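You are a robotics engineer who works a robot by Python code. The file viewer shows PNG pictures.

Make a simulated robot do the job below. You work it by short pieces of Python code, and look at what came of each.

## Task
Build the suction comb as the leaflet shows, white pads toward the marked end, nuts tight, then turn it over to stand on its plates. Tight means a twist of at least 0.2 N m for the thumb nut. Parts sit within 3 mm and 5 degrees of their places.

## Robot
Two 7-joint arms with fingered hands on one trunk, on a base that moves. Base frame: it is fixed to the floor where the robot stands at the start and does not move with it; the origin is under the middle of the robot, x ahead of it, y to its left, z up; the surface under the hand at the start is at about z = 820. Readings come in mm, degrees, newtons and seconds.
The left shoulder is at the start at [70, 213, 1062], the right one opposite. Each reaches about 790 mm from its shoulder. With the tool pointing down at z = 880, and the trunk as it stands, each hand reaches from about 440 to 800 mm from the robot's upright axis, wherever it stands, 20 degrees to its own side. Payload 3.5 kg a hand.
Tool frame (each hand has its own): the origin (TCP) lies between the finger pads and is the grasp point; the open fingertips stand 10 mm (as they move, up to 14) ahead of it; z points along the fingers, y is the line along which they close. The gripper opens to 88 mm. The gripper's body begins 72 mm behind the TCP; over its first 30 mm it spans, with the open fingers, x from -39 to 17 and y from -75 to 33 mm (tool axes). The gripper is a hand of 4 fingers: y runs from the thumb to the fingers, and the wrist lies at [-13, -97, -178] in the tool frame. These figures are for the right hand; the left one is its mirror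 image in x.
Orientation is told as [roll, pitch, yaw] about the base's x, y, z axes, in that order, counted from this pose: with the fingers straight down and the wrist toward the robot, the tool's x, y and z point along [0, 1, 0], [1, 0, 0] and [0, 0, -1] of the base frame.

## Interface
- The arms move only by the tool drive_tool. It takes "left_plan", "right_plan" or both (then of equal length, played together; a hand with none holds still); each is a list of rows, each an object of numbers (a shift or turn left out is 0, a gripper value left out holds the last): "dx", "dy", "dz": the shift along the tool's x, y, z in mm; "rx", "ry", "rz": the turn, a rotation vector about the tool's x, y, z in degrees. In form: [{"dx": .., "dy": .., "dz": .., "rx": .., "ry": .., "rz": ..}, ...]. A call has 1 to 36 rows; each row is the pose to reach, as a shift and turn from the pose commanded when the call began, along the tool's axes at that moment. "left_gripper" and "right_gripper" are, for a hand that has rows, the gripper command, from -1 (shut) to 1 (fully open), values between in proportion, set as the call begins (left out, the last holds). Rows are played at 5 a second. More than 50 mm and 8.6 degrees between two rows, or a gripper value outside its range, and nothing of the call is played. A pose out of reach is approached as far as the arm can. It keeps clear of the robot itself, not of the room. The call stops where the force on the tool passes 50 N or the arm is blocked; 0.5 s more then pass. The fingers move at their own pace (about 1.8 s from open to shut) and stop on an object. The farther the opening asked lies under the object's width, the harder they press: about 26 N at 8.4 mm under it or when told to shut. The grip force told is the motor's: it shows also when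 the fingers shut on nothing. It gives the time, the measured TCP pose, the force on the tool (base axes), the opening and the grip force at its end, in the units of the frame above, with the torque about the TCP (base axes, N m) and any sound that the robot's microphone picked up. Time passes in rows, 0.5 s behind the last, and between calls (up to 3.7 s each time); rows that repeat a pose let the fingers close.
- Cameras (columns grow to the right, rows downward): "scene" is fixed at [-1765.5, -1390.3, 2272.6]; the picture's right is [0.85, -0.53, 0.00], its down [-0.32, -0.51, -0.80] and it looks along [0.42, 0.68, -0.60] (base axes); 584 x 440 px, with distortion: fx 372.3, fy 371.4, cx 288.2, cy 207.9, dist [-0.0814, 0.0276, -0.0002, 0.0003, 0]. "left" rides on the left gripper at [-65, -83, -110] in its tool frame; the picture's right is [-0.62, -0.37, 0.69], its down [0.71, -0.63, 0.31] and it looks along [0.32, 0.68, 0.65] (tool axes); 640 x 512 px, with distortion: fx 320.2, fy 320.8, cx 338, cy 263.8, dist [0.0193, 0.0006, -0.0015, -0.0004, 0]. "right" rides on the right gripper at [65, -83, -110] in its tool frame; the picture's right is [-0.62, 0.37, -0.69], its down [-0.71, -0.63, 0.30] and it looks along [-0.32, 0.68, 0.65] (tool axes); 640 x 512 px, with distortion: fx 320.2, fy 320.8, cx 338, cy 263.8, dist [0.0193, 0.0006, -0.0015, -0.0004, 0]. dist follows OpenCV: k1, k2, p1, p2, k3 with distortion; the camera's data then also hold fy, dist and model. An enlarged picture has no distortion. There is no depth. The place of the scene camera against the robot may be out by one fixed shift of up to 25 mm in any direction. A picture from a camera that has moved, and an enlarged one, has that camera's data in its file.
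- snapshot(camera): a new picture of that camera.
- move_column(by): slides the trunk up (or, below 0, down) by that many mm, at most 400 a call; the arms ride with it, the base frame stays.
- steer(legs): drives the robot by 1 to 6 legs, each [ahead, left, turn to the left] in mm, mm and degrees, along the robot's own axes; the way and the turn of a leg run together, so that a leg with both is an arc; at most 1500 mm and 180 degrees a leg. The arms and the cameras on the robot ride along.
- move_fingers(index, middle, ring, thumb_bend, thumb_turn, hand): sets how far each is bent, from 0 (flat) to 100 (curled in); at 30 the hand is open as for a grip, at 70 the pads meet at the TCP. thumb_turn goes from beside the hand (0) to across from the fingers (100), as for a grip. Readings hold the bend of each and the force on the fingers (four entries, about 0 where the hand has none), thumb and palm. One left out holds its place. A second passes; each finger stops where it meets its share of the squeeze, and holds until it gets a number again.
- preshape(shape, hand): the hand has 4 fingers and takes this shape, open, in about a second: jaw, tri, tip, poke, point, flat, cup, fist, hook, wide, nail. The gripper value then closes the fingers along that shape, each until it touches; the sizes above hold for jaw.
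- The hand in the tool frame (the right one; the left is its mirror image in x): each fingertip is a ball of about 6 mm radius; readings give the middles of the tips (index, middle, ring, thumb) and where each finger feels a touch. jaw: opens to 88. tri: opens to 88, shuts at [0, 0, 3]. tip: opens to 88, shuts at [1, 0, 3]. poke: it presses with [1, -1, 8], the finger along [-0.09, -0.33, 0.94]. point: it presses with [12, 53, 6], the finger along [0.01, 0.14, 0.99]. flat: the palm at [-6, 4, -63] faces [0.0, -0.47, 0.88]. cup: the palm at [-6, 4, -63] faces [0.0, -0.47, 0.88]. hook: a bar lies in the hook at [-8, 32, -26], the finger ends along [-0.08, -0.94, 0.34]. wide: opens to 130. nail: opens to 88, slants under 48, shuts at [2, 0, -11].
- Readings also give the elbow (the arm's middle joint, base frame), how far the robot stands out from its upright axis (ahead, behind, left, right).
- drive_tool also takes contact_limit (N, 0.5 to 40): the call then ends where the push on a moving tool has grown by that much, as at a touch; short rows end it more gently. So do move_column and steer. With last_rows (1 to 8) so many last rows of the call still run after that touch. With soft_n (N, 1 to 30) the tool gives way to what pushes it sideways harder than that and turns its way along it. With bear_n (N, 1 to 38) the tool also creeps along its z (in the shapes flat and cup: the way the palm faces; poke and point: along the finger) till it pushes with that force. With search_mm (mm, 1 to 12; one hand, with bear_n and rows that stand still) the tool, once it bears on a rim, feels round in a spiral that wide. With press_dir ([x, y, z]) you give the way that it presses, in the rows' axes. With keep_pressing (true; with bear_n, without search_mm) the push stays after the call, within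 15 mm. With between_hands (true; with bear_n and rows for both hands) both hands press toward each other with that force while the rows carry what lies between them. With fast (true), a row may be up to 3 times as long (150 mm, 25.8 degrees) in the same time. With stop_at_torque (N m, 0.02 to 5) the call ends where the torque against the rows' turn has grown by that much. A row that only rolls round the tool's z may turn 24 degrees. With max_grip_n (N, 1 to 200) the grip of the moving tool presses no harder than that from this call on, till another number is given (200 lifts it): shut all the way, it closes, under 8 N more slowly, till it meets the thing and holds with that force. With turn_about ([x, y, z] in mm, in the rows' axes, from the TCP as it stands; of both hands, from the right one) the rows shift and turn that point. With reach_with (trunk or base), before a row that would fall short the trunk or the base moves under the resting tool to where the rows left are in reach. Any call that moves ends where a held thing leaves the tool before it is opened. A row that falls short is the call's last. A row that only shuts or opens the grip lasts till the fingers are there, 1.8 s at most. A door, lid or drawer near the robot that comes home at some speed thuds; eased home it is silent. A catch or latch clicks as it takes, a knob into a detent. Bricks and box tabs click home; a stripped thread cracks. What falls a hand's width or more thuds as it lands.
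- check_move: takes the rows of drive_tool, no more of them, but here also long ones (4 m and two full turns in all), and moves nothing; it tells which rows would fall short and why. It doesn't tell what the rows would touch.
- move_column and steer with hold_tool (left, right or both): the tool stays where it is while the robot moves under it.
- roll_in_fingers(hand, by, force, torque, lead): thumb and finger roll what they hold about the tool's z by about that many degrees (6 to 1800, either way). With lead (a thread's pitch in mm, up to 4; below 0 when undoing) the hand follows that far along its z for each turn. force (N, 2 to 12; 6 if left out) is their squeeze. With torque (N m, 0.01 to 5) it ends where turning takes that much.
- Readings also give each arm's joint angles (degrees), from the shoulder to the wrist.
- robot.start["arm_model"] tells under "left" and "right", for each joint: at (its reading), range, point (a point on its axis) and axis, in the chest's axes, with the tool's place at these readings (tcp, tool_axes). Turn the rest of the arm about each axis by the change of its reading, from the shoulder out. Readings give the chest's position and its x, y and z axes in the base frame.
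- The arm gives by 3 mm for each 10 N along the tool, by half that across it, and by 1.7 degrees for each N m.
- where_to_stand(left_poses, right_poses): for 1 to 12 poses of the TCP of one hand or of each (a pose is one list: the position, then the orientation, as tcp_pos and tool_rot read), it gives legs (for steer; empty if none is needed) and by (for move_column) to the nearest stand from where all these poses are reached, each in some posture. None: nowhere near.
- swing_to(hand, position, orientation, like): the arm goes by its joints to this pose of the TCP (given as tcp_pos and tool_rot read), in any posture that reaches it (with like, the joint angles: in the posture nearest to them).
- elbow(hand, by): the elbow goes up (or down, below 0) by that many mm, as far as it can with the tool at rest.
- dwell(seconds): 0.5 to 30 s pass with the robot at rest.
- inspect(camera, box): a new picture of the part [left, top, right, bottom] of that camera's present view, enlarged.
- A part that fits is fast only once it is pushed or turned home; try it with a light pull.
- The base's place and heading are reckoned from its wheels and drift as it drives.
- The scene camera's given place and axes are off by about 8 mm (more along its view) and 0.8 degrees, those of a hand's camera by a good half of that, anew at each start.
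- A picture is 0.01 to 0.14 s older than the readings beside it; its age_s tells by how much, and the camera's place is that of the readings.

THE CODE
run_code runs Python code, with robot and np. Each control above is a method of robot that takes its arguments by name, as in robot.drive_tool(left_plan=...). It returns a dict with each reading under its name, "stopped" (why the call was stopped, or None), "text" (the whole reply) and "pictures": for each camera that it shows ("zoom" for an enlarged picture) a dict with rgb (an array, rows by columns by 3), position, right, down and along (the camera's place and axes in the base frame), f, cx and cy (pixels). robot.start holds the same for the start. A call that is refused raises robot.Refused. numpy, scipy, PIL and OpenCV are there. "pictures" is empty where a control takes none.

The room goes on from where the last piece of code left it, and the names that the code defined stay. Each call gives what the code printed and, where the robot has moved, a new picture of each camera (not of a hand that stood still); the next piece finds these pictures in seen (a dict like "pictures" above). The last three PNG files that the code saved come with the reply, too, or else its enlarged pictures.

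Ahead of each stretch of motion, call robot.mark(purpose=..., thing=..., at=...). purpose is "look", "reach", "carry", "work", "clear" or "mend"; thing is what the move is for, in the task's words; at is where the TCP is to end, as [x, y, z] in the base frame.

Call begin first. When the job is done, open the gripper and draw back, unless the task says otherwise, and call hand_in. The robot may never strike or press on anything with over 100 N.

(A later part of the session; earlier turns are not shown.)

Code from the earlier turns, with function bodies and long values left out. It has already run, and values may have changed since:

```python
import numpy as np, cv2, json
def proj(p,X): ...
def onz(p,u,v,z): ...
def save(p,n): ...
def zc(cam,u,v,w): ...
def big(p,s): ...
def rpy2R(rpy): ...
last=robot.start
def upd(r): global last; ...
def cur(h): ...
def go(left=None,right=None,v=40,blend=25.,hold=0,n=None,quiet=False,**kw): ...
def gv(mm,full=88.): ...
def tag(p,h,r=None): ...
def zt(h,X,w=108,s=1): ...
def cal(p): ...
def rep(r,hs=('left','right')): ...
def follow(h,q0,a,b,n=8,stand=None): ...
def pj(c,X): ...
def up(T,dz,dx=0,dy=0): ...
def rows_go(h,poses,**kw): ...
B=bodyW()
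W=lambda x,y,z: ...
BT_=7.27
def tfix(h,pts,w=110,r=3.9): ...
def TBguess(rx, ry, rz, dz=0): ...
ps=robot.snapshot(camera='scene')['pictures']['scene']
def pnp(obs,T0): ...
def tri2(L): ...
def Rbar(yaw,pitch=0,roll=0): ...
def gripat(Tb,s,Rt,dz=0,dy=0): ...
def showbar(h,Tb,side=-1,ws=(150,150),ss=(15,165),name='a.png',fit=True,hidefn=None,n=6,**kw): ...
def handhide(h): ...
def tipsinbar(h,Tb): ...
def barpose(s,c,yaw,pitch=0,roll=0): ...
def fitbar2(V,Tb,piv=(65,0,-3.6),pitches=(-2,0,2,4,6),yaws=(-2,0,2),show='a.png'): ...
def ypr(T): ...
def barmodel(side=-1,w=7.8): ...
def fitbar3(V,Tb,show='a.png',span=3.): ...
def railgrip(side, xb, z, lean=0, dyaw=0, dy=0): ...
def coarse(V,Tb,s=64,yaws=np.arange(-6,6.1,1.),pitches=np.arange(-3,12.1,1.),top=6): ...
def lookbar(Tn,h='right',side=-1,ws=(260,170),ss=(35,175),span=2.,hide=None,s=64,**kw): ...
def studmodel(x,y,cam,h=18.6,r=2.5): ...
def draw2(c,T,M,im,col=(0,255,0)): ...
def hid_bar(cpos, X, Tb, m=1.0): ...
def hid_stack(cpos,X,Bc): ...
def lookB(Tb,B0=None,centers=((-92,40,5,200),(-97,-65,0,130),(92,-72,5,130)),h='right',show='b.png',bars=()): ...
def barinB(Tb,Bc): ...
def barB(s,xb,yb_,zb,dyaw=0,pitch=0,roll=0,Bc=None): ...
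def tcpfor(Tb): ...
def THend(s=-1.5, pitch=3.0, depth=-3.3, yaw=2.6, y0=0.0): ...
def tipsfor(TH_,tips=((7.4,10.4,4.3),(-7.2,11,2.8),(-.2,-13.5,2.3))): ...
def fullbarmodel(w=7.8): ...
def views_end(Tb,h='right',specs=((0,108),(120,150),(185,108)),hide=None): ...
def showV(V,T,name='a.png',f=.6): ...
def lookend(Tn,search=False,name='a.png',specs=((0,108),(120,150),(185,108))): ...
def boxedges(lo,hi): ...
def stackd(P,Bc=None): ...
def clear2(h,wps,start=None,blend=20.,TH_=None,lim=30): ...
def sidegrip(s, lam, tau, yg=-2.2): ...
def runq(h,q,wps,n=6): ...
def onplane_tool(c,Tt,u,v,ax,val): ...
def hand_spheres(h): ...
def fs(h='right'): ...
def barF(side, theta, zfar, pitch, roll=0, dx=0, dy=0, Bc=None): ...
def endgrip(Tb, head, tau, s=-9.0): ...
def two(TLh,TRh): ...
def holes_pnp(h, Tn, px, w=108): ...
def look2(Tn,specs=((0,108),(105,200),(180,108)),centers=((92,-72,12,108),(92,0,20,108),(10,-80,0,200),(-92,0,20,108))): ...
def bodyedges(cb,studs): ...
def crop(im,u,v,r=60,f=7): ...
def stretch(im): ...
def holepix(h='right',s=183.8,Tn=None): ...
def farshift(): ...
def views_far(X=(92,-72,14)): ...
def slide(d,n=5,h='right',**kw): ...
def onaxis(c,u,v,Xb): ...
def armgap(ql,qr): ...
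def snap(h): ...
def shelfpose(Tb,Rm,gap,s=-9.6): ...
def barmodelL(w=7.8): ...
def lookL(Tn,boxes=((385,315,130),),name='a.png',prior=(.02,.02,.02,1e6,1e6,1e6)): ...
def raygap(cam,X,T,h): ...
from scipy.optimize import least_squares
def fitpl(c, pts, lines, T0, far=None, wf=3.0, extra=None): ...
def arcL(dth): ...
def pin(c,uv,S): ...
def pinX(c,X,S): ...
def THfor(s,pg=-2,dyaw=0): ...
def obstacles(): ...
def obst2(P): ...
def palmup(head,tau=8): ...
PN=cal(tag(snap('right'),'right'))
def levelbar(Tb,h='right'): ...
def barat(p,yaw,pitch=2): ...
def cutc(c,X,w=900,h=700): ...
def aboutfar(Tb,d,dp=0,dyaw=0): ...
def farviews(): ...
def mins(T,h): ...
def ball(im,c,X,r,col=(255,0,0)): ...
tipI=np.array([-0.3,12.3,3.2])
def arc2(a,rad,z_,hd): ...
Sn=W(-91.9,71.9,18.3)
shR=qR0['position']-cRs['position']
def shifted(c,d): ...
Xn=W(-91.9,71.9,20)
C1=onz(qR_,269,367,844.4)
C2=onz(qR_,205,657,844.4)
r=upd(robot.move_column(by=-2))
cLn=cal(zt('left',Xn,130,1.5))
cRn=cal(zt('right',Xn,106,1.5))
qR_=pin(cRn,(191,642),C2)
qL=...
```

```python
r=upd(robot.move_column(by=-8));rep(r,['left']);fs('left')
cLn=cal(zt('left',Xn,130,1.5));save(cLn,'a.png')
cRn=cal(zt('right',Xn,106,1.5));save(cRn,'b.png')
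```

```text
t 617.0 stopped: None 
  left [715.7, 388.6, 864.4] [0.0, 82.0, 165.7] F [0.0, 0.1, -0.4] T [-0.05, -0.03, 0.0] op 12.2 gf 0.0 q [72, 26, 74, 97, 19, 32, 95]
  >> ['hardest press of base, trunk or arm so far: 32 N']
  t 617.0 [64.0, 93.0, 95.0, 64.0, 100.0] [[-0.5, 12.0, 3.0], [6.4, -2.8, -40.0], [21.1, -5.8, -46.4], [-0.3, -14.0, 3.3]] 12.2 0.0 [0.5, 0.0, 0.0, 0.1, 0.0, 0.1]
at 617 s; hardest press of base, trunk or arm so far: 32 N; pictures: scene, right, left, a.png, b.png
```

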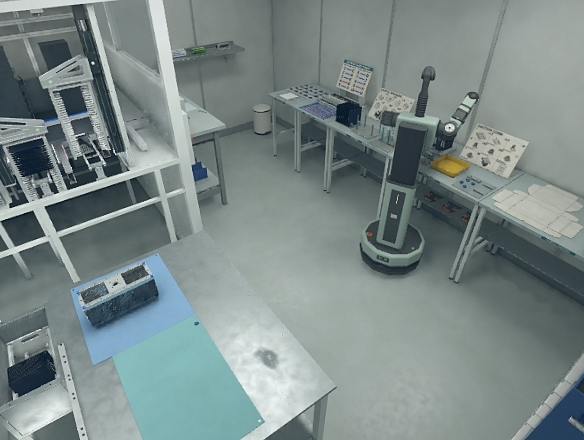

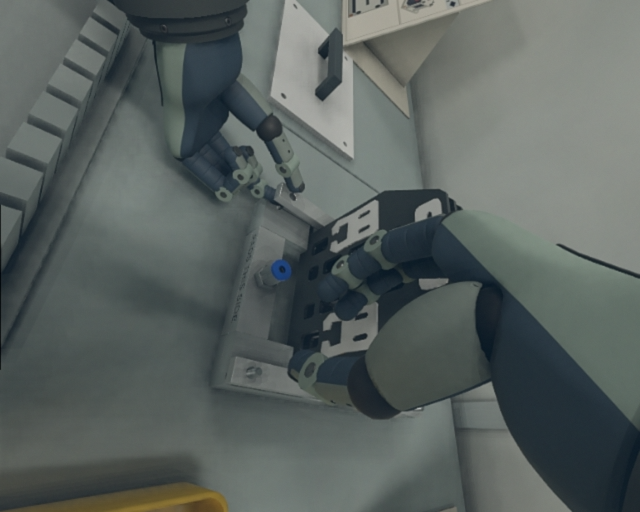

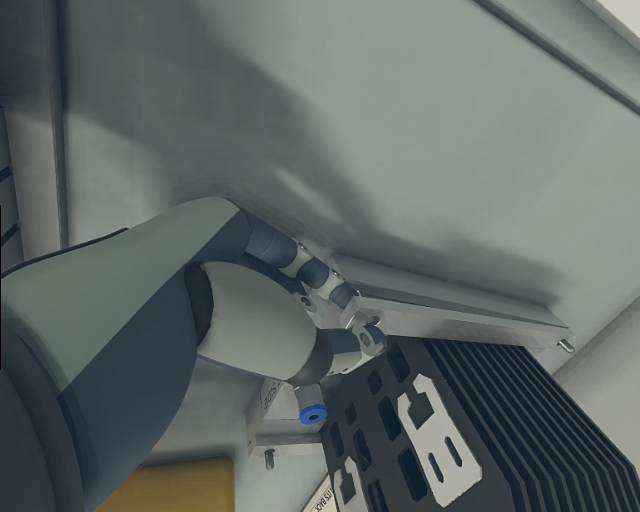

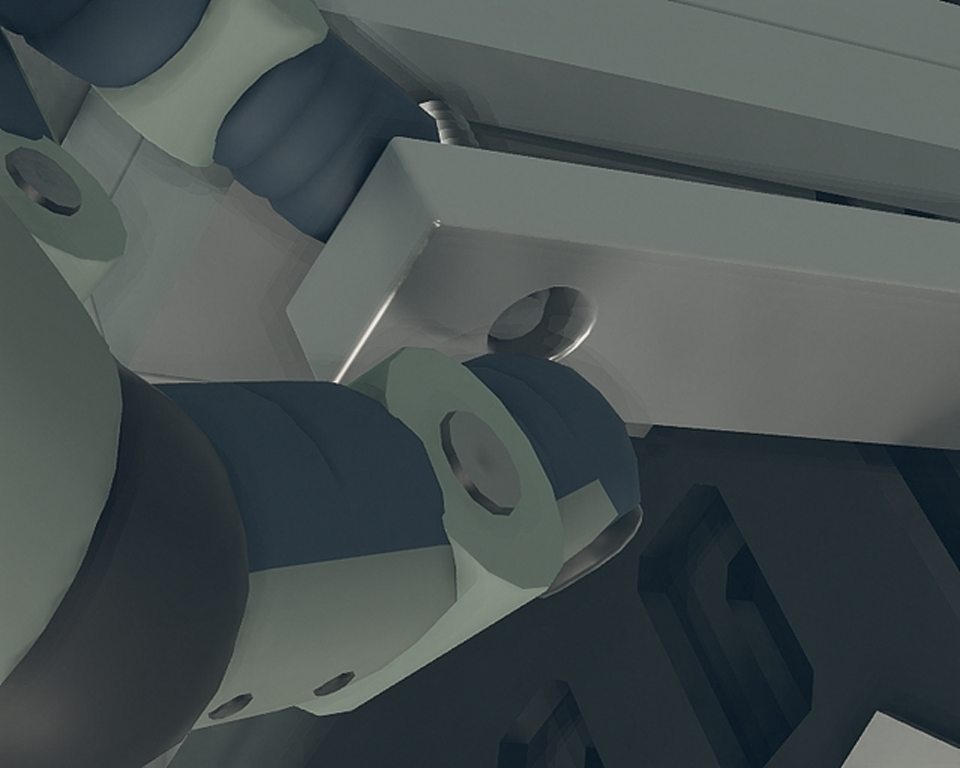

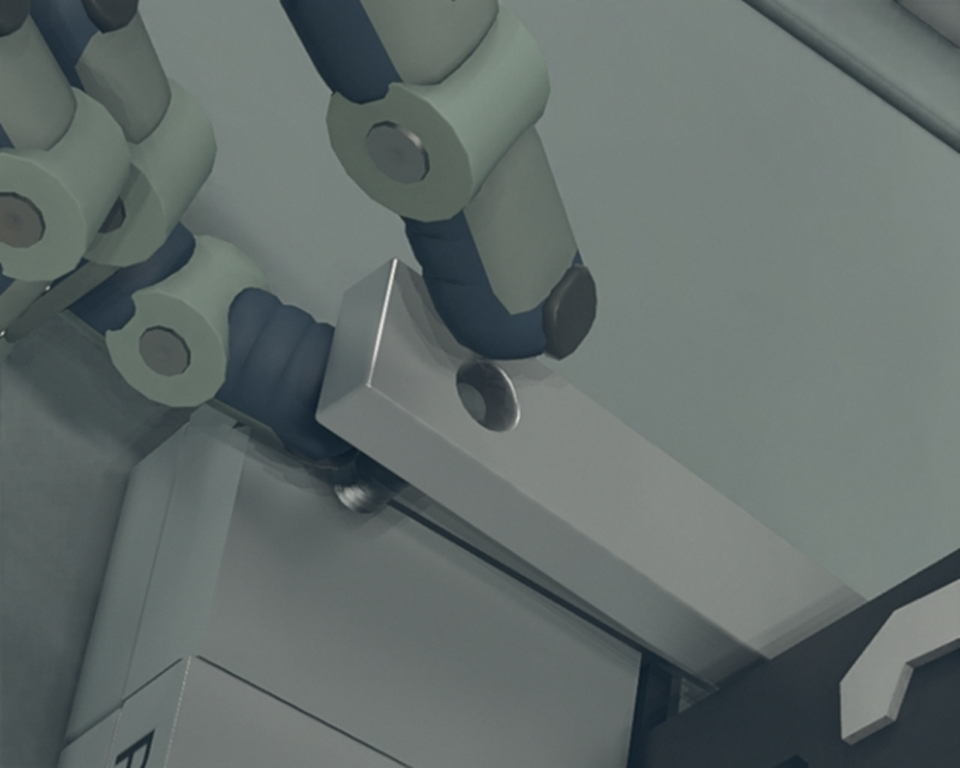

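```python
TLc=cur('left')
robot.mark(purpose='clear',thing='second bar',at=(TLc[0]+[-26,8,22]).round().tolist())
rows_go('left',[(TLc[0]+d,TLc[1]) for d in [(-1.5,.3,0),(-3.5,.8,0),(-6,1.4,0),(-9,2,0),(-13,3,.5),(-18,4.5,4),(-23,6.5,12),(-26,8,22)]]);fs('left')
cLn=cal(zt('left',W(-91.9,71.9,8),108,1.5));cLf=cal(zt('left',W(91.9,71.9,8),108,1.5));save(np.hstack([cLn['rgb'],cLf['rgb']]),'a.png')
cRn=cal(zt('right',W(-91.9,71.9,8),106,1.5));save(cRn,'b.png')
```

```text
t 619.0 stopped: None 
  left [689.5, 397.0, 886.8] [-0.2, 82.1, 165.4] F [-1.1, -1.1, 0.2] T [0.03, 0.02, 0.0] op 12.1 gf 0.0 q [74, 32, 74, 106, 22, 35, 97]
  >> ['hardest press of base, trunk or arm so far: 32 N']
  t 619.0 [63.0, 93.0, 95.0, 64.0, 100.0] [[0.1, 12.1, 4.1], [6.4, -2.8, -40.0], [21.1, -5.8, -46.4], [-0.3, -14.0, 3.3]] 12.1 0.0 [0.1, 0.0, 0.0, 0.1, 0.0, 0.1]
at 619 s; hardest press of base, trunk or arm so far: 32 N; pictures: scene, left, a.png, b.png
```

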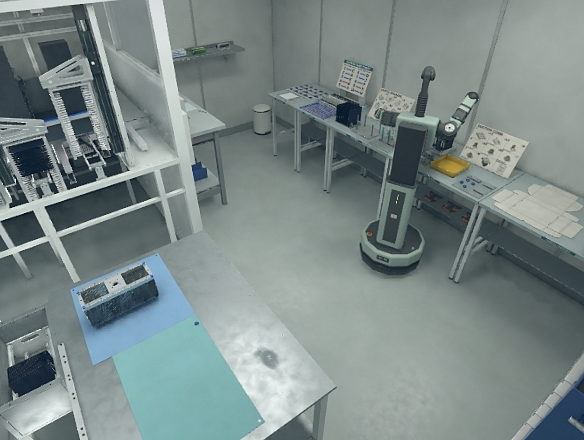

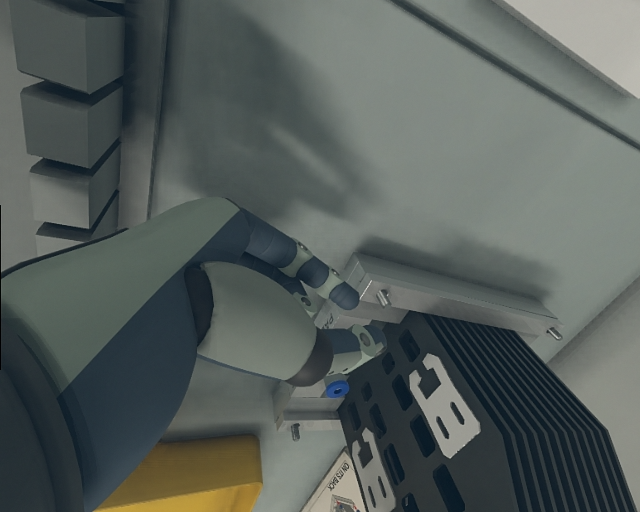

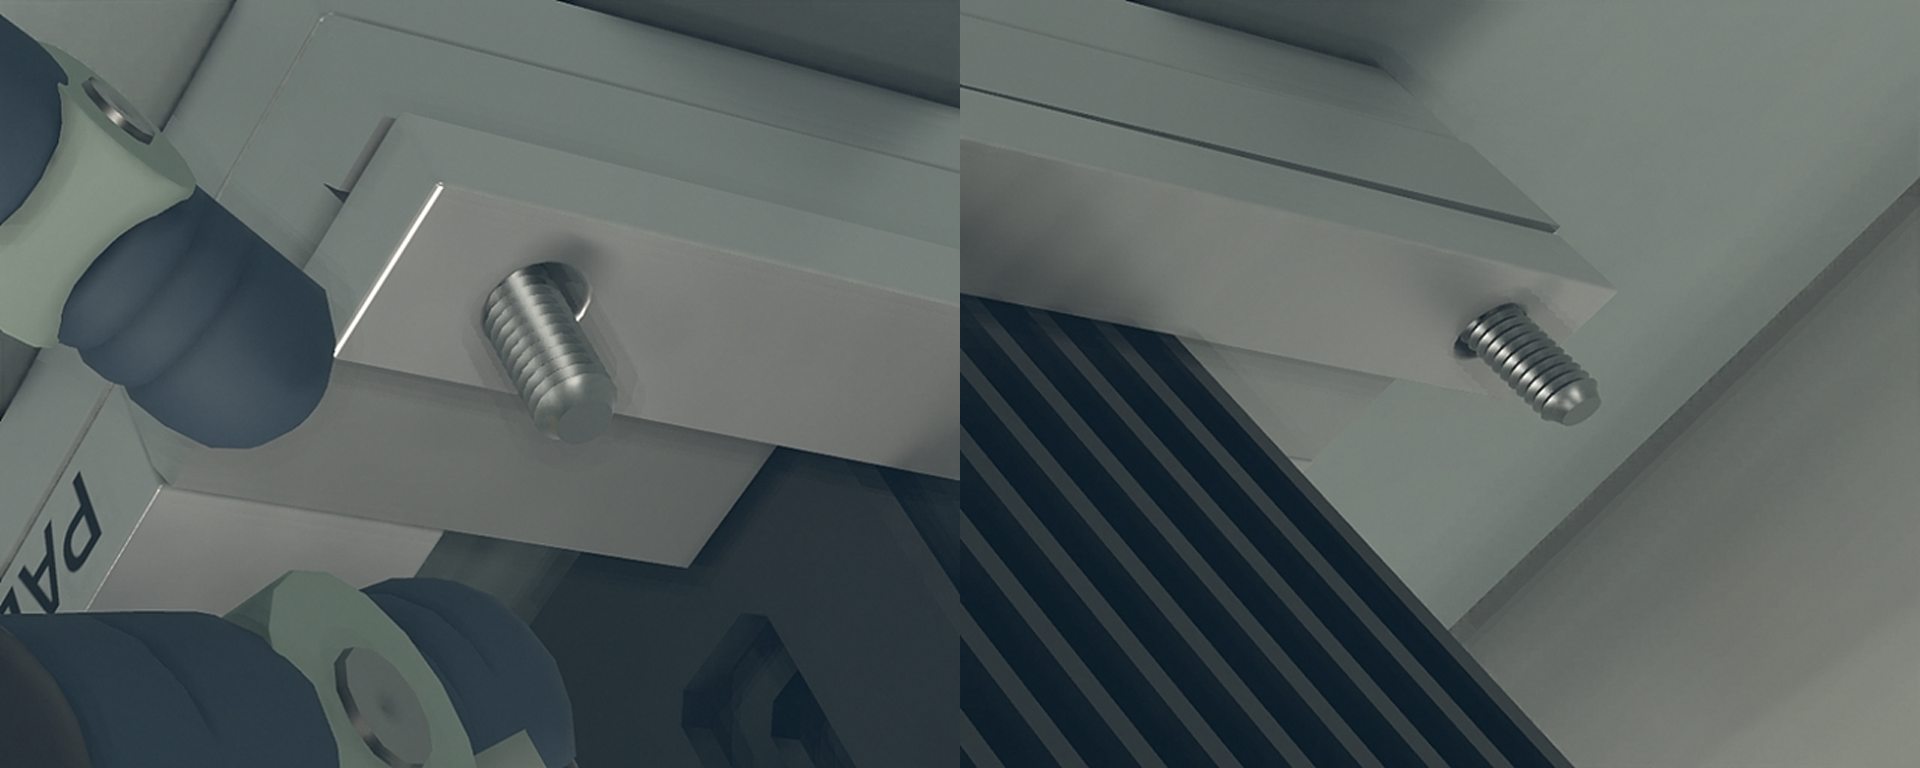

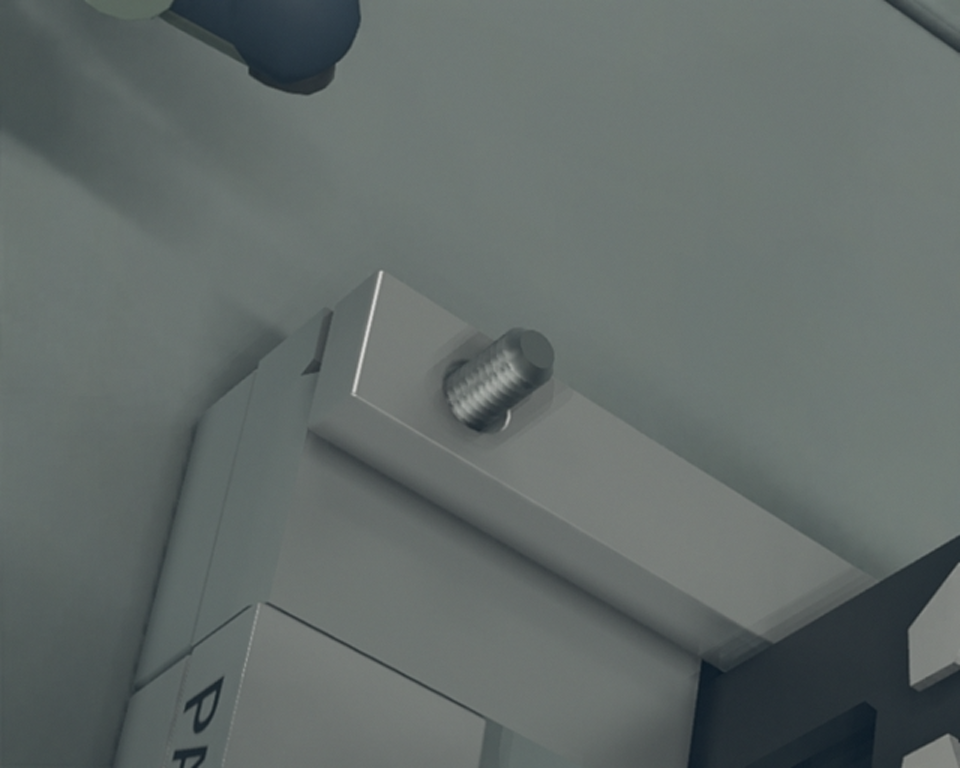

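```python
im=PN['rgb'];save(cv2.resize(im[120:280,270:420],None,fx=6,fy=6,interpolation=cv2.INTER_CUBIC),'a.png')
u,v=proj(ps,np.array([530,-155,830.]));zs=big(zc('scene',u+1.5,v+2,16),1.6);save(zs,'b.png')
print(PN['position'],[ (n_,np.round(proj(PN,np.array([*n_,836.])),1)) for n_ in [(501.7,-124.5),(502.3,-171.5),(568,-130),(556.8,-184.6)]])
```

```text
[ 464.15 -373.78  979.  ] [((501.7, -124.5), array([350.7, 161.4])), ((502.3, -171.5), array([329.8, 186.9])), ((568, -130), array([389.2, 225.2])), ((556.8, -184.6), array([363.7, 251.2]))]
at 619 s; hardest press of base, trunk or arm so far: 32 N; pictures: a.png, b.png
```

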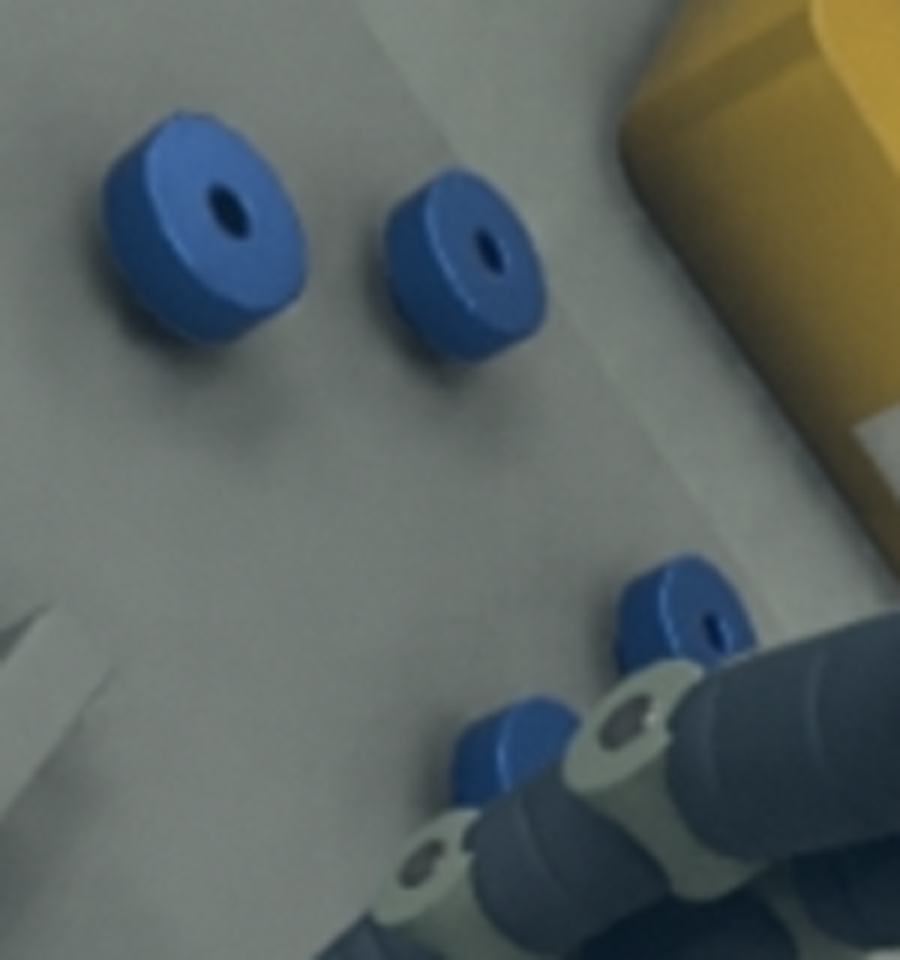

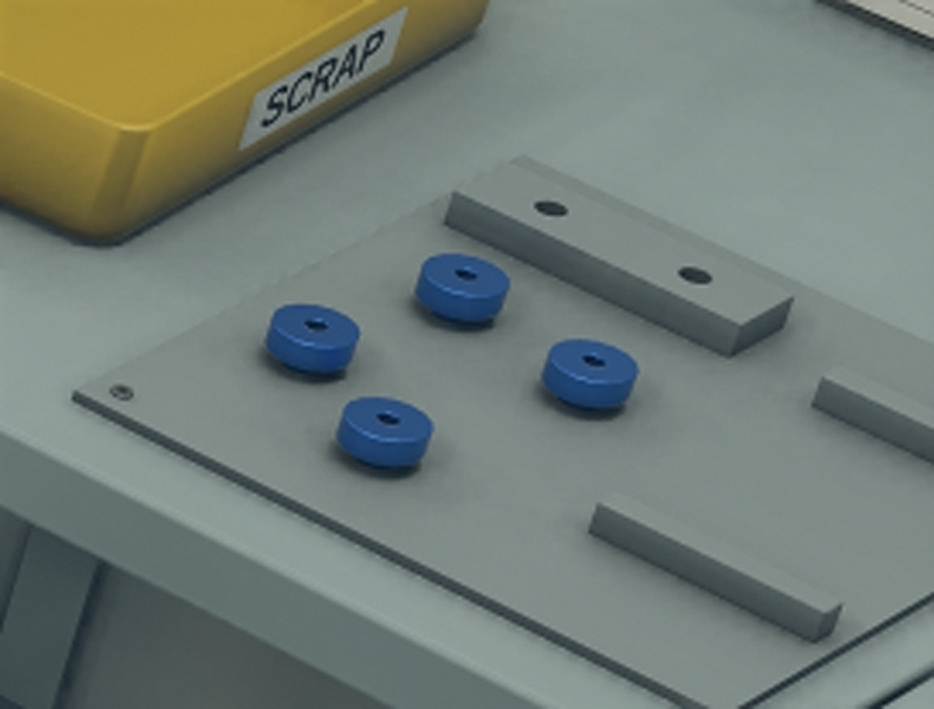

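```python
for uv in [(307.8,154.9),(351,161.5),(388.5,225)]: print([onz(PN,*uv,z_).round(1) for z_ in (836,840)])
Sx=[onz(zs,*uv,836) for uv in [(387,418),(315,325),(465,274),(593,360)]];print(np.round(Sx,1))
print(np.round(np.array(Sx)-Sx[1]+onz(PN,351,161.5,836),1), 'px/mm',zs['f']/np.linalg.norm(Sx[0]-zs['position']))
```

```text
[array([ 474.5, -170.7,  836. ]), array([ 474.2, -176.4,  840. ])]
[array([ 501.9, -124.1,  836. ]), array([ 500.9, -131.1,  840. ])]
[array([ 567.1, -130.8,  836. ]), array([ 564.3, -137.6,  840. ])]
[[ 458.4 -194.9  836. ]
 [ 484.4 -149.1  836. ]
 [ 549.6 -154.6  836. ]
 [ 540.5 -207.4  836. ]]
[[ 476.  -170.   836. ]
 [ 501.9 -124.1  836. ]
 [ 567.1 -129.7  836. ]
 [ 558.  -182.4  836. ]] px/mm 2.93603449807641
at 619 s; hardest press of base, trunk or arm so far: 32 N; pictures: none, as the robot has not moved
```

```python
st=(225.7,161,28,last['chest position'][2]);print(st)
NUT={'A':np.array([475,-170.5,836.]),'B':np.array([502,-124,836.]),'C':np.array([567,-130.4,836.]),'D':np.array([557.5,-183,836.])}
q0=np.array(last['right_joint angles']);T0=cur('right')
for nm in 'AD':
  for yw in (-20,0,25,50,75):
    Tg=(NUT[nm]+[0,0,-1],rpy2R([0,0,yw]));Th=(Tg[0]+[20,50,90],Tg[1])
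    q1=follow('right',q0,T0,Th,12)[0];q2,tr,mm,err=follow('right',q1,Th,Tg,4);print(nm,yw,q2.round(),round(mm),round(err,1))
for X,yws in ((W(-91.9,-71.9,16),(-60,-45,-30)),(W(91.9,-71.9,16),(35,48,60))):
  for yw in yws:
    T=(X,rpy2R([0,0,yw]));m=mins(T,'right');q2,tr,mm,err=follow('right',q0,T0,T,12);print(yw,{k:v for k,v in m.items() if v<40},two(cur('left'),T)[0],q2.round(),round(mm),round(err,1))
```

```text
(225.7, 161, 28, 1214.8)
A -20 [ 168.   85. -114.  138.  -82.   36.  -95.] 2 42.4
A 0 [ 168.   85. -118.  134.  -82.   21. -107.] 2 24.8
A 25 [ 152.   85. -106.  126.  -82.    5. -119.] 2 5.9
A 50 [ 129.   79.  -83.  120.  -76.   -7. -126.] 6 0.0
A 75 [ 125.   72.  -76.  116.  -66.  -19. -137.] 12 0.0
D -20 [133.  78. -70. 135. -76.  45. -84.] 2 26.4
D 0 [134.  76. -76. 129. -76.  28. -92.] 2 9.5
D 25 [ 134.   73.  -77.  121.  -73.   10. -100.] 7 0.0
D 50 [ 132.   70.  -75.  113.  -68.   -7. -109.] 15 0.0
D 75 [ 128.   67.  -68.  106.  -63.  -21. -121.] 20 0.0
-60 {'tray': 30, 'table': 30, 'body': -2, 'stack': 8} 63.5 [105. -13.  28.  82.  66. -22.  82.] 10 0.0
-45 {'tray': 34, 'table': 30, 'body': -2, 'stack': 16} 60.4 [106. -10.  31.  90.  65.  -9.  75.] 13 0.0
-30 {'tray': 36, 'table': 30, 'body': -2, 'stack': 12} 50.2 [108.  -6.  32.  98.  63.   4.  66.] 17 0.0
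35 {'table': 30, 'body': -2, 'stack': 13, 'leaflet': 29} 175.1 [101.  25.  29.  71.  13.   2. -39.] 27 0.0
48 {'table': 30, 'body': -2, 'stack': 21, 'leaflet': 17} 196.7 [100.  26.  26.  67.   3.  -7. -49.] 27 0.0
60 {'table': 30, 'body': -2, 'stack': 23, 'leaflet': 5} 219.1 [ 98.  26.  23.  61.  -5. -17. -57.] 28 0.0
at 619 s; hardest press of base, trunk or arm so far: 32 N; pictures: none, as the robot has not moved
```

```python
Tg=(NUT['A']+[0,0,-1],rpy2R([0,0,78]));Tpre=up(Tg,38)
wR=[(np.array([660,120,950.]),rpy2R([0,0,68])),(np.array([520,-130,915.]),rpy2R([0,0,76])),Tpre]
print(clear2('right',wR,lim=45));runq('right',q0,[T0]+wR+[Tg])
robot.mark(purpose='reach',thing='thumb nut 1',at=Tg[0].round().tolist())
r=upd(robot.preshape(shape='tip',hand='right'))
r=go(right=wR,v=42,right_gripper=gv(42),max_grip_n=12);fs()
c1=cal(zt('right',NUT['A'],106,1.5));save(c1,'a.png')
```

```text
{('hand', 'stack'): (np.float64(25.3), 0.0, 6), ('hand', 'table'): (np.float64(43.0), 1.0, 0)}
   [660. 120. 950.] [ 0.  0. 68.] [143  25 -23 138 -32  11 -77] 38 6 0.0
   [ 520. -130.  915.] [ 0.  0. 76.] [ 137   52  -86  131  -66  -23 -134] 99 2 3.2
   [ 475. -170.  873.] [ 0.  0. 78.] [ 131   66  -85  121  -68  -23 -140] 14 14 0.0
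   [ 475. -170.  835.] [ 0.  0. 78.] [ 123   71  -74  116  -65  -20 -139] 11 16 0.0
t 623.9 stopped: None 
  right [473.3, -170.6, 873.6] [-0.1, 0.0, 77.7] F [0.7, 0.4, -0.1] T [-0.01, 0.03, -0.02] op 41.7 gf 0.0 q [132, 66, -86, 121, -68, -23, -140]
  >> ['hardest press of base, trunk or arm so far: 32 N']
  t 623.9 [51.0, 93.0, 95.0, 51.0, 100.0] [[0.4, 26.9, 3.5], [-6.8, -2.3, -39.8], [-21.3, -6.3, -46.4], [-0.5, -28.6, 2.5]] 41.7 0.0 [0.1, 0.1, 0.1, 0.1, 0.0, 0.0]
at 624 s; hardest press of base, trunk or arm so far: 32 N; pictures: scene, right, a.png
```

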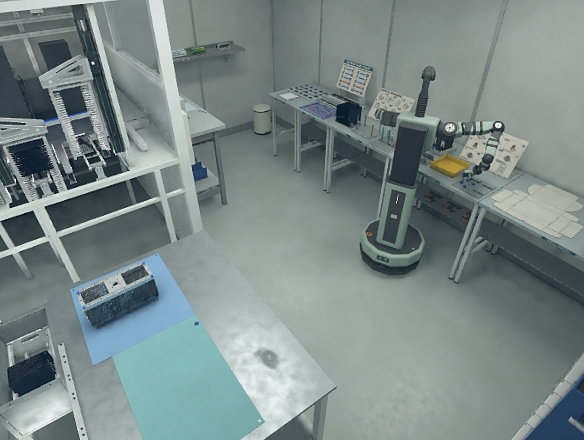

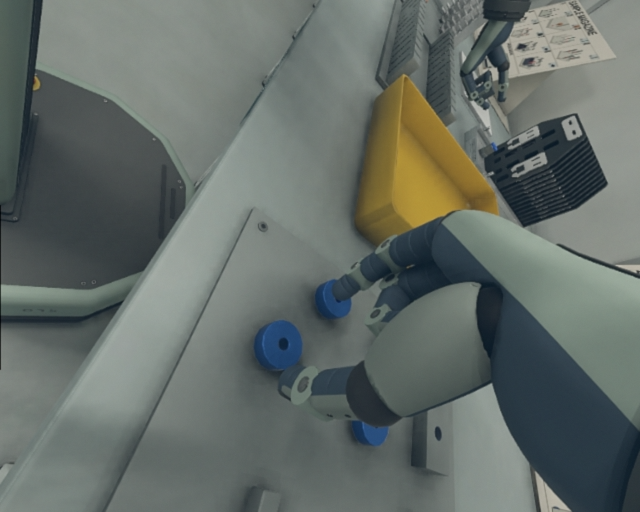

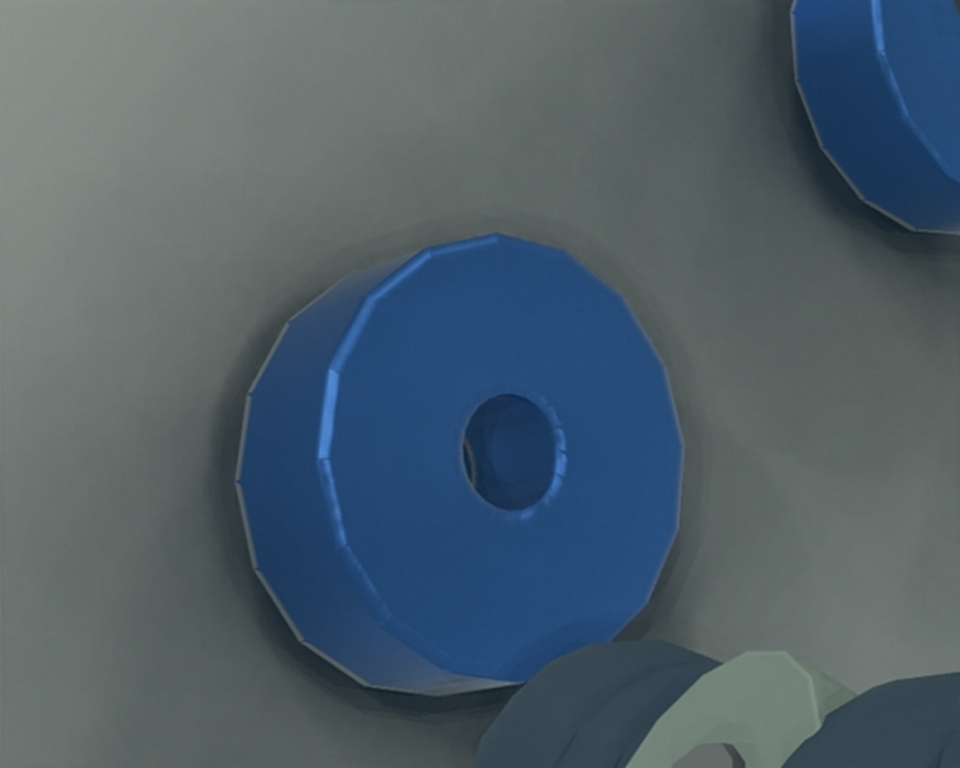

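```python
Pn,e=tri2([(c1,(512,452)),(PN,(307.8,154.9))]);print(Pn,e)
for z_ in (Pn[2],836):
    Pc=onz(c1,512,452,z_)
    print(Pc,[round(np.linalg.norm(onz(c1,*uv,z_)-Pc),2) for uv in [(497,235),(564,252),(622,296),(664,365),(684,446),(678,528),(648,608),(430,250),(368,300),(330,372),(320,459)]],'hole',[round(np.linalg.norm(onz(c1,*uv,z_)-Pc),2) for uv in [(512,394),(461,452),(518,510)]])
Pc=onz(c1,512,452,Pn[2]);V1=onz(c1,321,459,Pn[2]-0.5);print('side',onaxis(c1,238,481,V1))
PN2=cal(tag(snap('right'),'right'))
u,v=proj(ps,np.array([480,-165,850.]));zs=big(zc('scene',u+1.5,v+2,12),1.6);save(zs,'b.png')
```

```text
[ 474.78 -171.95  837.34] [0.5, 0.5]
[ 475.32 -171.62  837.34] [np.float64(12.81), np.float64(12.81), np.float64(12.87), np.float64(12.83), np.float64(12.88), np.float64(12.85), np.float64(13.11), np.float64(12.79), np.float64(12.85), np.float64(12.96), np.float64(12.95)] hole [np.float64(3.37), np.float64(3.57), np.float64(3.33)]
[ 476.1  -171.03  836.  ] [np.float64(12.93), np.float64(12.93), np.float64(12.99), np.float64(12.95), np.float64(12.99), np.float64(12.97), np.float64(13.23), np.float64(12.91), np.float64(12.97), np.float64(13.08), np.float64(13.07)] hole [np.float64(3.4), np.float64(3.6), np.float64(3.36)]
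side [-0.01  0.01 -8.87]
at 624 s; hardest press of base, trunk or arm so far: 32 N; pictures: b.png
```

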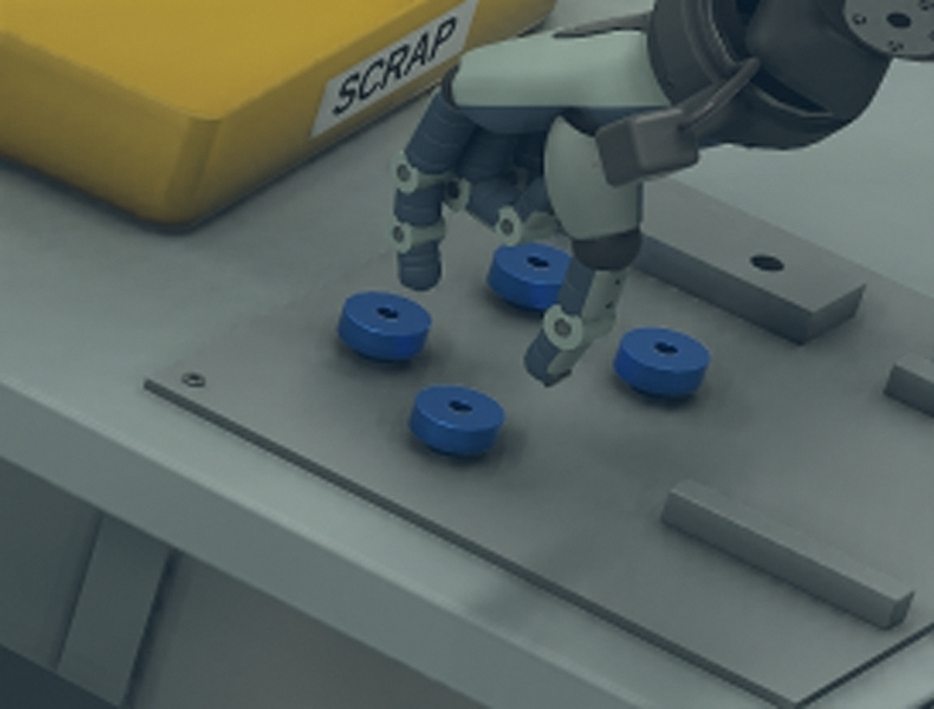

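```python
NUT['A']=np.array([475.2,-171.7,837.3]);Rg=rpy2R([0,0,78]);Tg=(NUT['A']+[0,0,-4.9]-Rg@[0,-0.5,3.0],Rg)
r=go(right=[Tg],v=10,hold=1,right_gripper=gv(34));fs()
c1=cal(zt('right',NUT['A'],130,1.5));im=c1['rgb'].copy()
def tipsw(h): T=cur(h);return [T[0]+T[1]@np.array(last[h+'_fingertips'][j]) for j in (0,3)]
for t_ in tipsw('right'): ball(im,c1,t_,6)
ball(im,c1,NUT['A'],1,(0,255,0));save(im,'a.png')
u,v=proj(ps,np.array([480,-165,850.]));zs=big(zc('scene',u+1.5,v+2,12),1.6);save(zs,'b.png')
```

```text
t 625.4 stopped: None 
  right [474.1, -171.1, 836.3] [0.0, 0.2, 78.2] F [0.2, 0.3, -0.1] T [-0.02, -0.02, -0.02] op 35.0 gf 0.0 q [132, 71, -79, 116, -62, -21, -140]
  >> ['hardest press of base, trunk or arm so far: 32 N']
  t 625.4 [54.0, 93.0, 95.0, 54.0, 100.0] [[-0.1, 23.8, 2.8], [-6.8, -2.3, -39.8], [-21.1, -6.3, -45.9], [-0.6, -22.8, 1.7]] 35.0 0.0 [0.1, 0.0, 0.0, 0.0, 0.0, 0.1]
at 625 s; hardest press of base, trunk or arm so far: 32 N; pictures: scene, right, a.png, b.png
```

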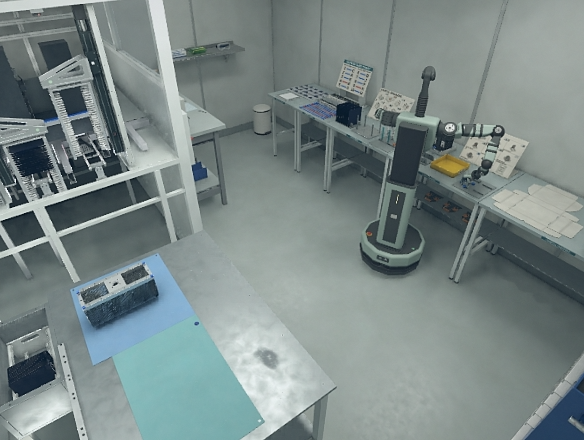

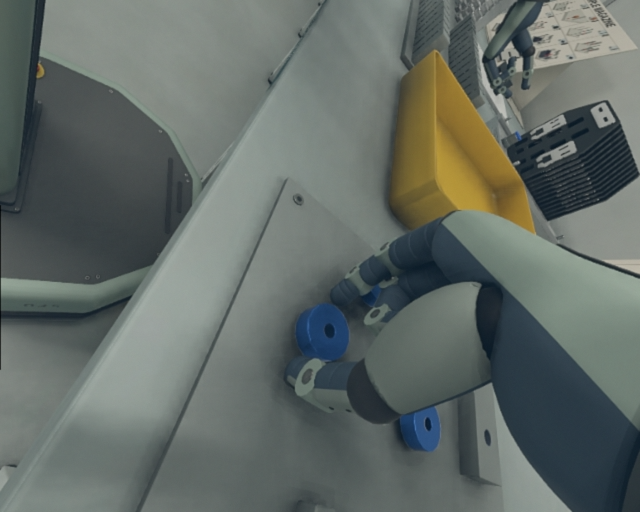

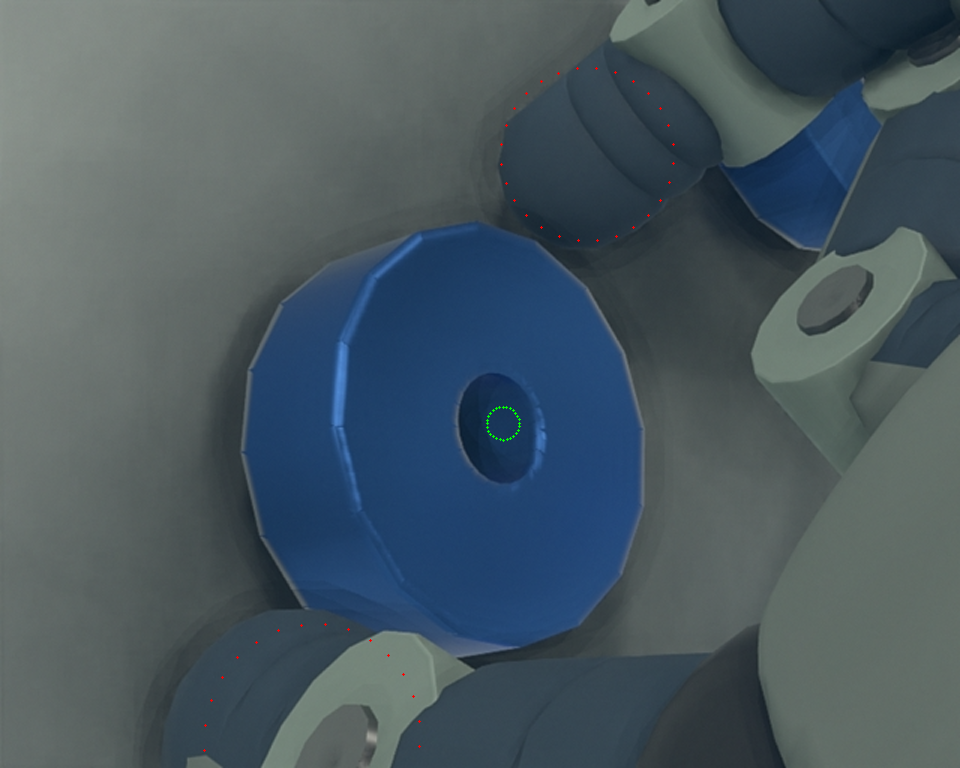

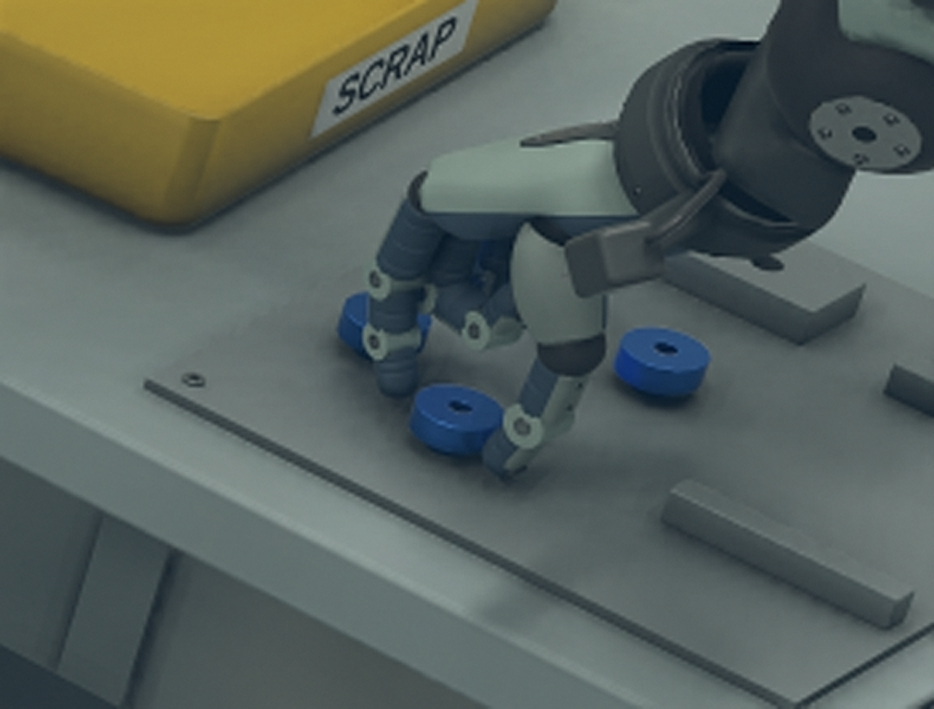

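```python
NR_,NH_=12.82,9.8
def nutpts(c,X0):
    im=c['rgb'].astype(float);g=cv2.GaussianBlur(im,(0,0),1.2);bl=(g[...,2]-g[...,0])/(g.sum(2)+20)
    m=(bl>0.24).astype(np.uint8);m=cv2.morphologyEx(m,cv2.MORPH_CLOSE,np.ones((5,5)))
    n,lab=cv2.connectedComponents(m);ring=pj(c,X0+9*np.array([[1,0,0],[0,1,0],[-1,0,0],[0,-1,0.]]))[0].round().astype(int)
    ls=[lab[v,u] for u,v in ring if 0<=u<m.shape[1] and 0<=v<m.shape[0] and lab[v,u]>0];k=max(set(ls),key=ls.count)
    cs,_=cv2.findContours((lab==k).astype(np.uint8),cv2.RETR_EXTERNAL,cv2.CHAIN_APPROX_NONE);P=max(cs,key=len)[:,0].astype(float)
    hull=cv2.convexHull(P.astype(np.float32));d=np.array([cv2.pointPolygonTest(hull,(float(a),float(b)),True) for a,b in P])
    return P[d<1.5][::6],m
def nutsil(c,X,ax):
    a=np.cross(ax,[1,0,0.]);a/=np.linalg.norm(a);b=np.cross(ax,a);t=np.linspace(0,2*np.pi,90,endpoint=False);C_=np.outer(np.cos(t),a)+np.outer(np.sin(t),b)
    P=np.vstack([X+(NR_-.4)*C_,X+NR_*C_-0.4*ax,X+NR_*C_-(NH_-.4)*ax,X+(NR_-.4)*C_-NH_*ax]);uv=pj(c,P)[0]
    return cv2.convexHull(uv.astype(np.float32)),pj(c,X+3.35*C_)[0]
def nutfit(c,X0,hole=None,tiltw=0.5,show='a.png',zfix=None):
    P,m=nutpts(c,X0)
    def un(x): ax=np.array([np.tan(np.radians(x[3])),np.tan(np.radians(x[4])),1]);return X0+x[:3],ax/np.linalg.norm(ax)
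    def res(x):
        X,ax=un(x);H,hc=nutsil(c,X,ax);o=[cv2.pointPolygonTest(H,(float(a),float(b)),True)/2 for a,b in P]
        if hole is not None: o+=list((hc.mean(0)-hole)*2)
        if zfix is not None: o+=[(X[2]-zfix)*30]
        return np.r_[o,x[3:]*tiltw]
    s=least_squares(res,np.ones(5)*0.1,loss='soft_l1',diff_step=None,x_scale=1.,jac=lambda x:np.array([(res(x+e*0.05)-res(x-e*0.05))/0.1 for e in np.eye(5)]).T);X,ax=un(s.x)
    if show:
        im=c['rgb'].copy();H,hc=nutsil(c,X,ax)
        for a,b in P: cv2.circle(im,(int(a),int(b)),1,(255,0,0),-1)
        for a,b in np.vstack([H[:,0],hc[::4]]): cv2.circle(im,(int(round(a)),int(round(b))),1,(0,255,0),-1)
        save(im,show)
    return X,ax,s.x[3:].round(1)
X,ax,tl=nutfit(c1,NUT['A'],hole=(499,428),tiltw=5);print(X,tl,'in tool',cur('right')[1].T@(X-cur('right')[0]))
X,ax,tl=nutfit(c1,NUT['A'],hole=(499,428),tiltw=.2);print(X,tl,'in tool',cur('right')[1].T@(X-cur('right')[0]))
```

```text
[ 476.59 -170.93  835.68] [1.4 0.5] in tool [-2.4   0.68  0.62]
[ 476.31 -171.14  836.16] [2.1 1.1] in tool [-2.17  0.42  0.14]
at 625 s; hardest press of base, trunk or arm so far: 32 N; pictures: a.png
```

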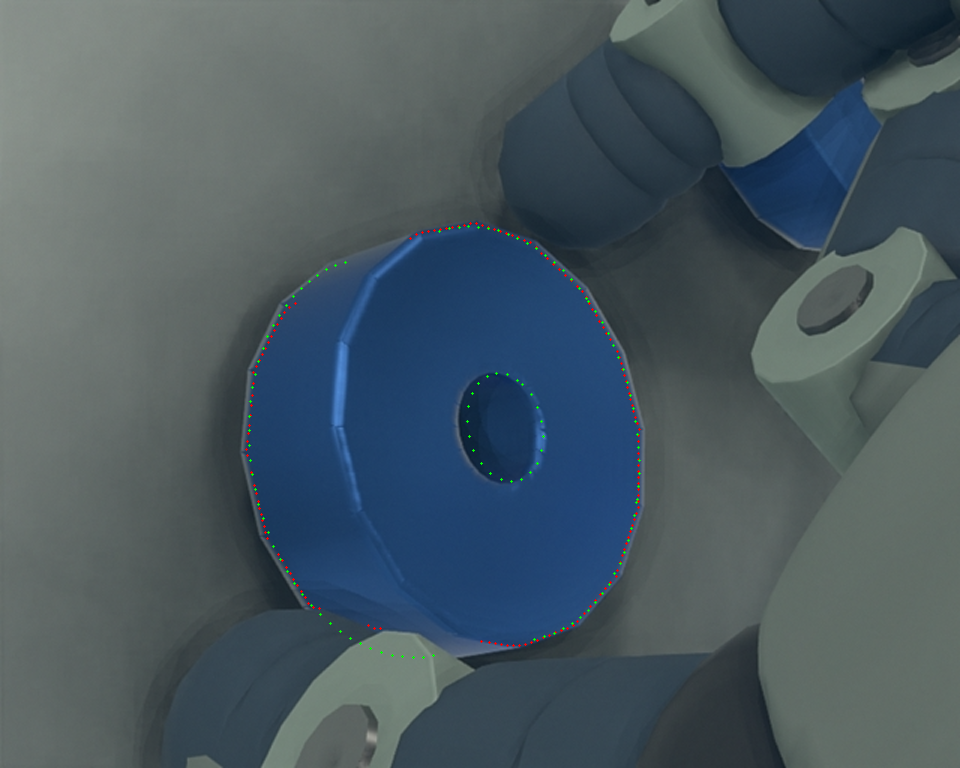

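```python
Xc=onz(c1,500,428,837.3);P,m=nutpts(c1,Xc)
def rs(x):
    global NR_,NH_
    NR_,NH_=x[:2];H,_=nutsil(c1,Xc+[x[2],x[3],0],np.array([0,0,1.]));return np.r_[[cv2.pointPolygonTest(H,(float(a),float(b)),True) for a,b in P],x[2:]*30]
s=least_squares(rs,[12.7,9.5,0.01,0.01],loss='soft_l1',jac=lambda x:np.array([(rs(x+e*0.03)-rs(x-e*0.03))/0.06 for e in np.eye(4)]).T);NR_,NH_=s.x[:2];print(s.x)
T0=cur('right');Tt=(T0[0]+T0[1]@[-1.5,0,0.3],T0[1])
r=rows_go('right',[Tt]*5,right_gripper=-1,max_grip_n=5);fs()
for i in range(4):
    if last['right_finger forces'][0]>3.5: break
    upd(robot.dwell(seconds=0.5));fs()
c1=cal(zt('right',NUT['A'],130,1.5));X,ax,tl=nutfit(c1,NUT['A'],tiltw=.5);print(X,tl,'in tool',cur('right')[1].T@(X-cur('right')[0]))
```

```text
[12.76  8.79 -0.13 -0.04]
t 626.9 stopped: None 
  right [475.4, -171.0, 835.1] [0.0, 0.2, 78.2] F [-0.3, -0.2, 0.2] T [-0.01, 0.02, 0.01] op 25.5 gf 5.2 q [132, 71, -79, 116, -61, -21, -140]
  >> ['hardest press of base, trunk or arm so far: 32 N']
  t 626.9 [61.0, 95.0, 97.0, 58.0, 100.0] [[0.5, 15.8, 3.1], [-6.7, -2.7, -43.3], [-20.9, -6.3, -49.2], [0.1, -16.8, 1.8]] 25.5 5.2 [3.6, 0.0, 0.0, 0.0, 3.5, 0.0]
[ 475.21 -170.03  836.55] [-0.6  0.5] in tool [ 0.38  0.91 -1.45]
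at 627 s; hardest press of base, trunk or arm so far: 32 N; pictures: scene, right, a.png
```

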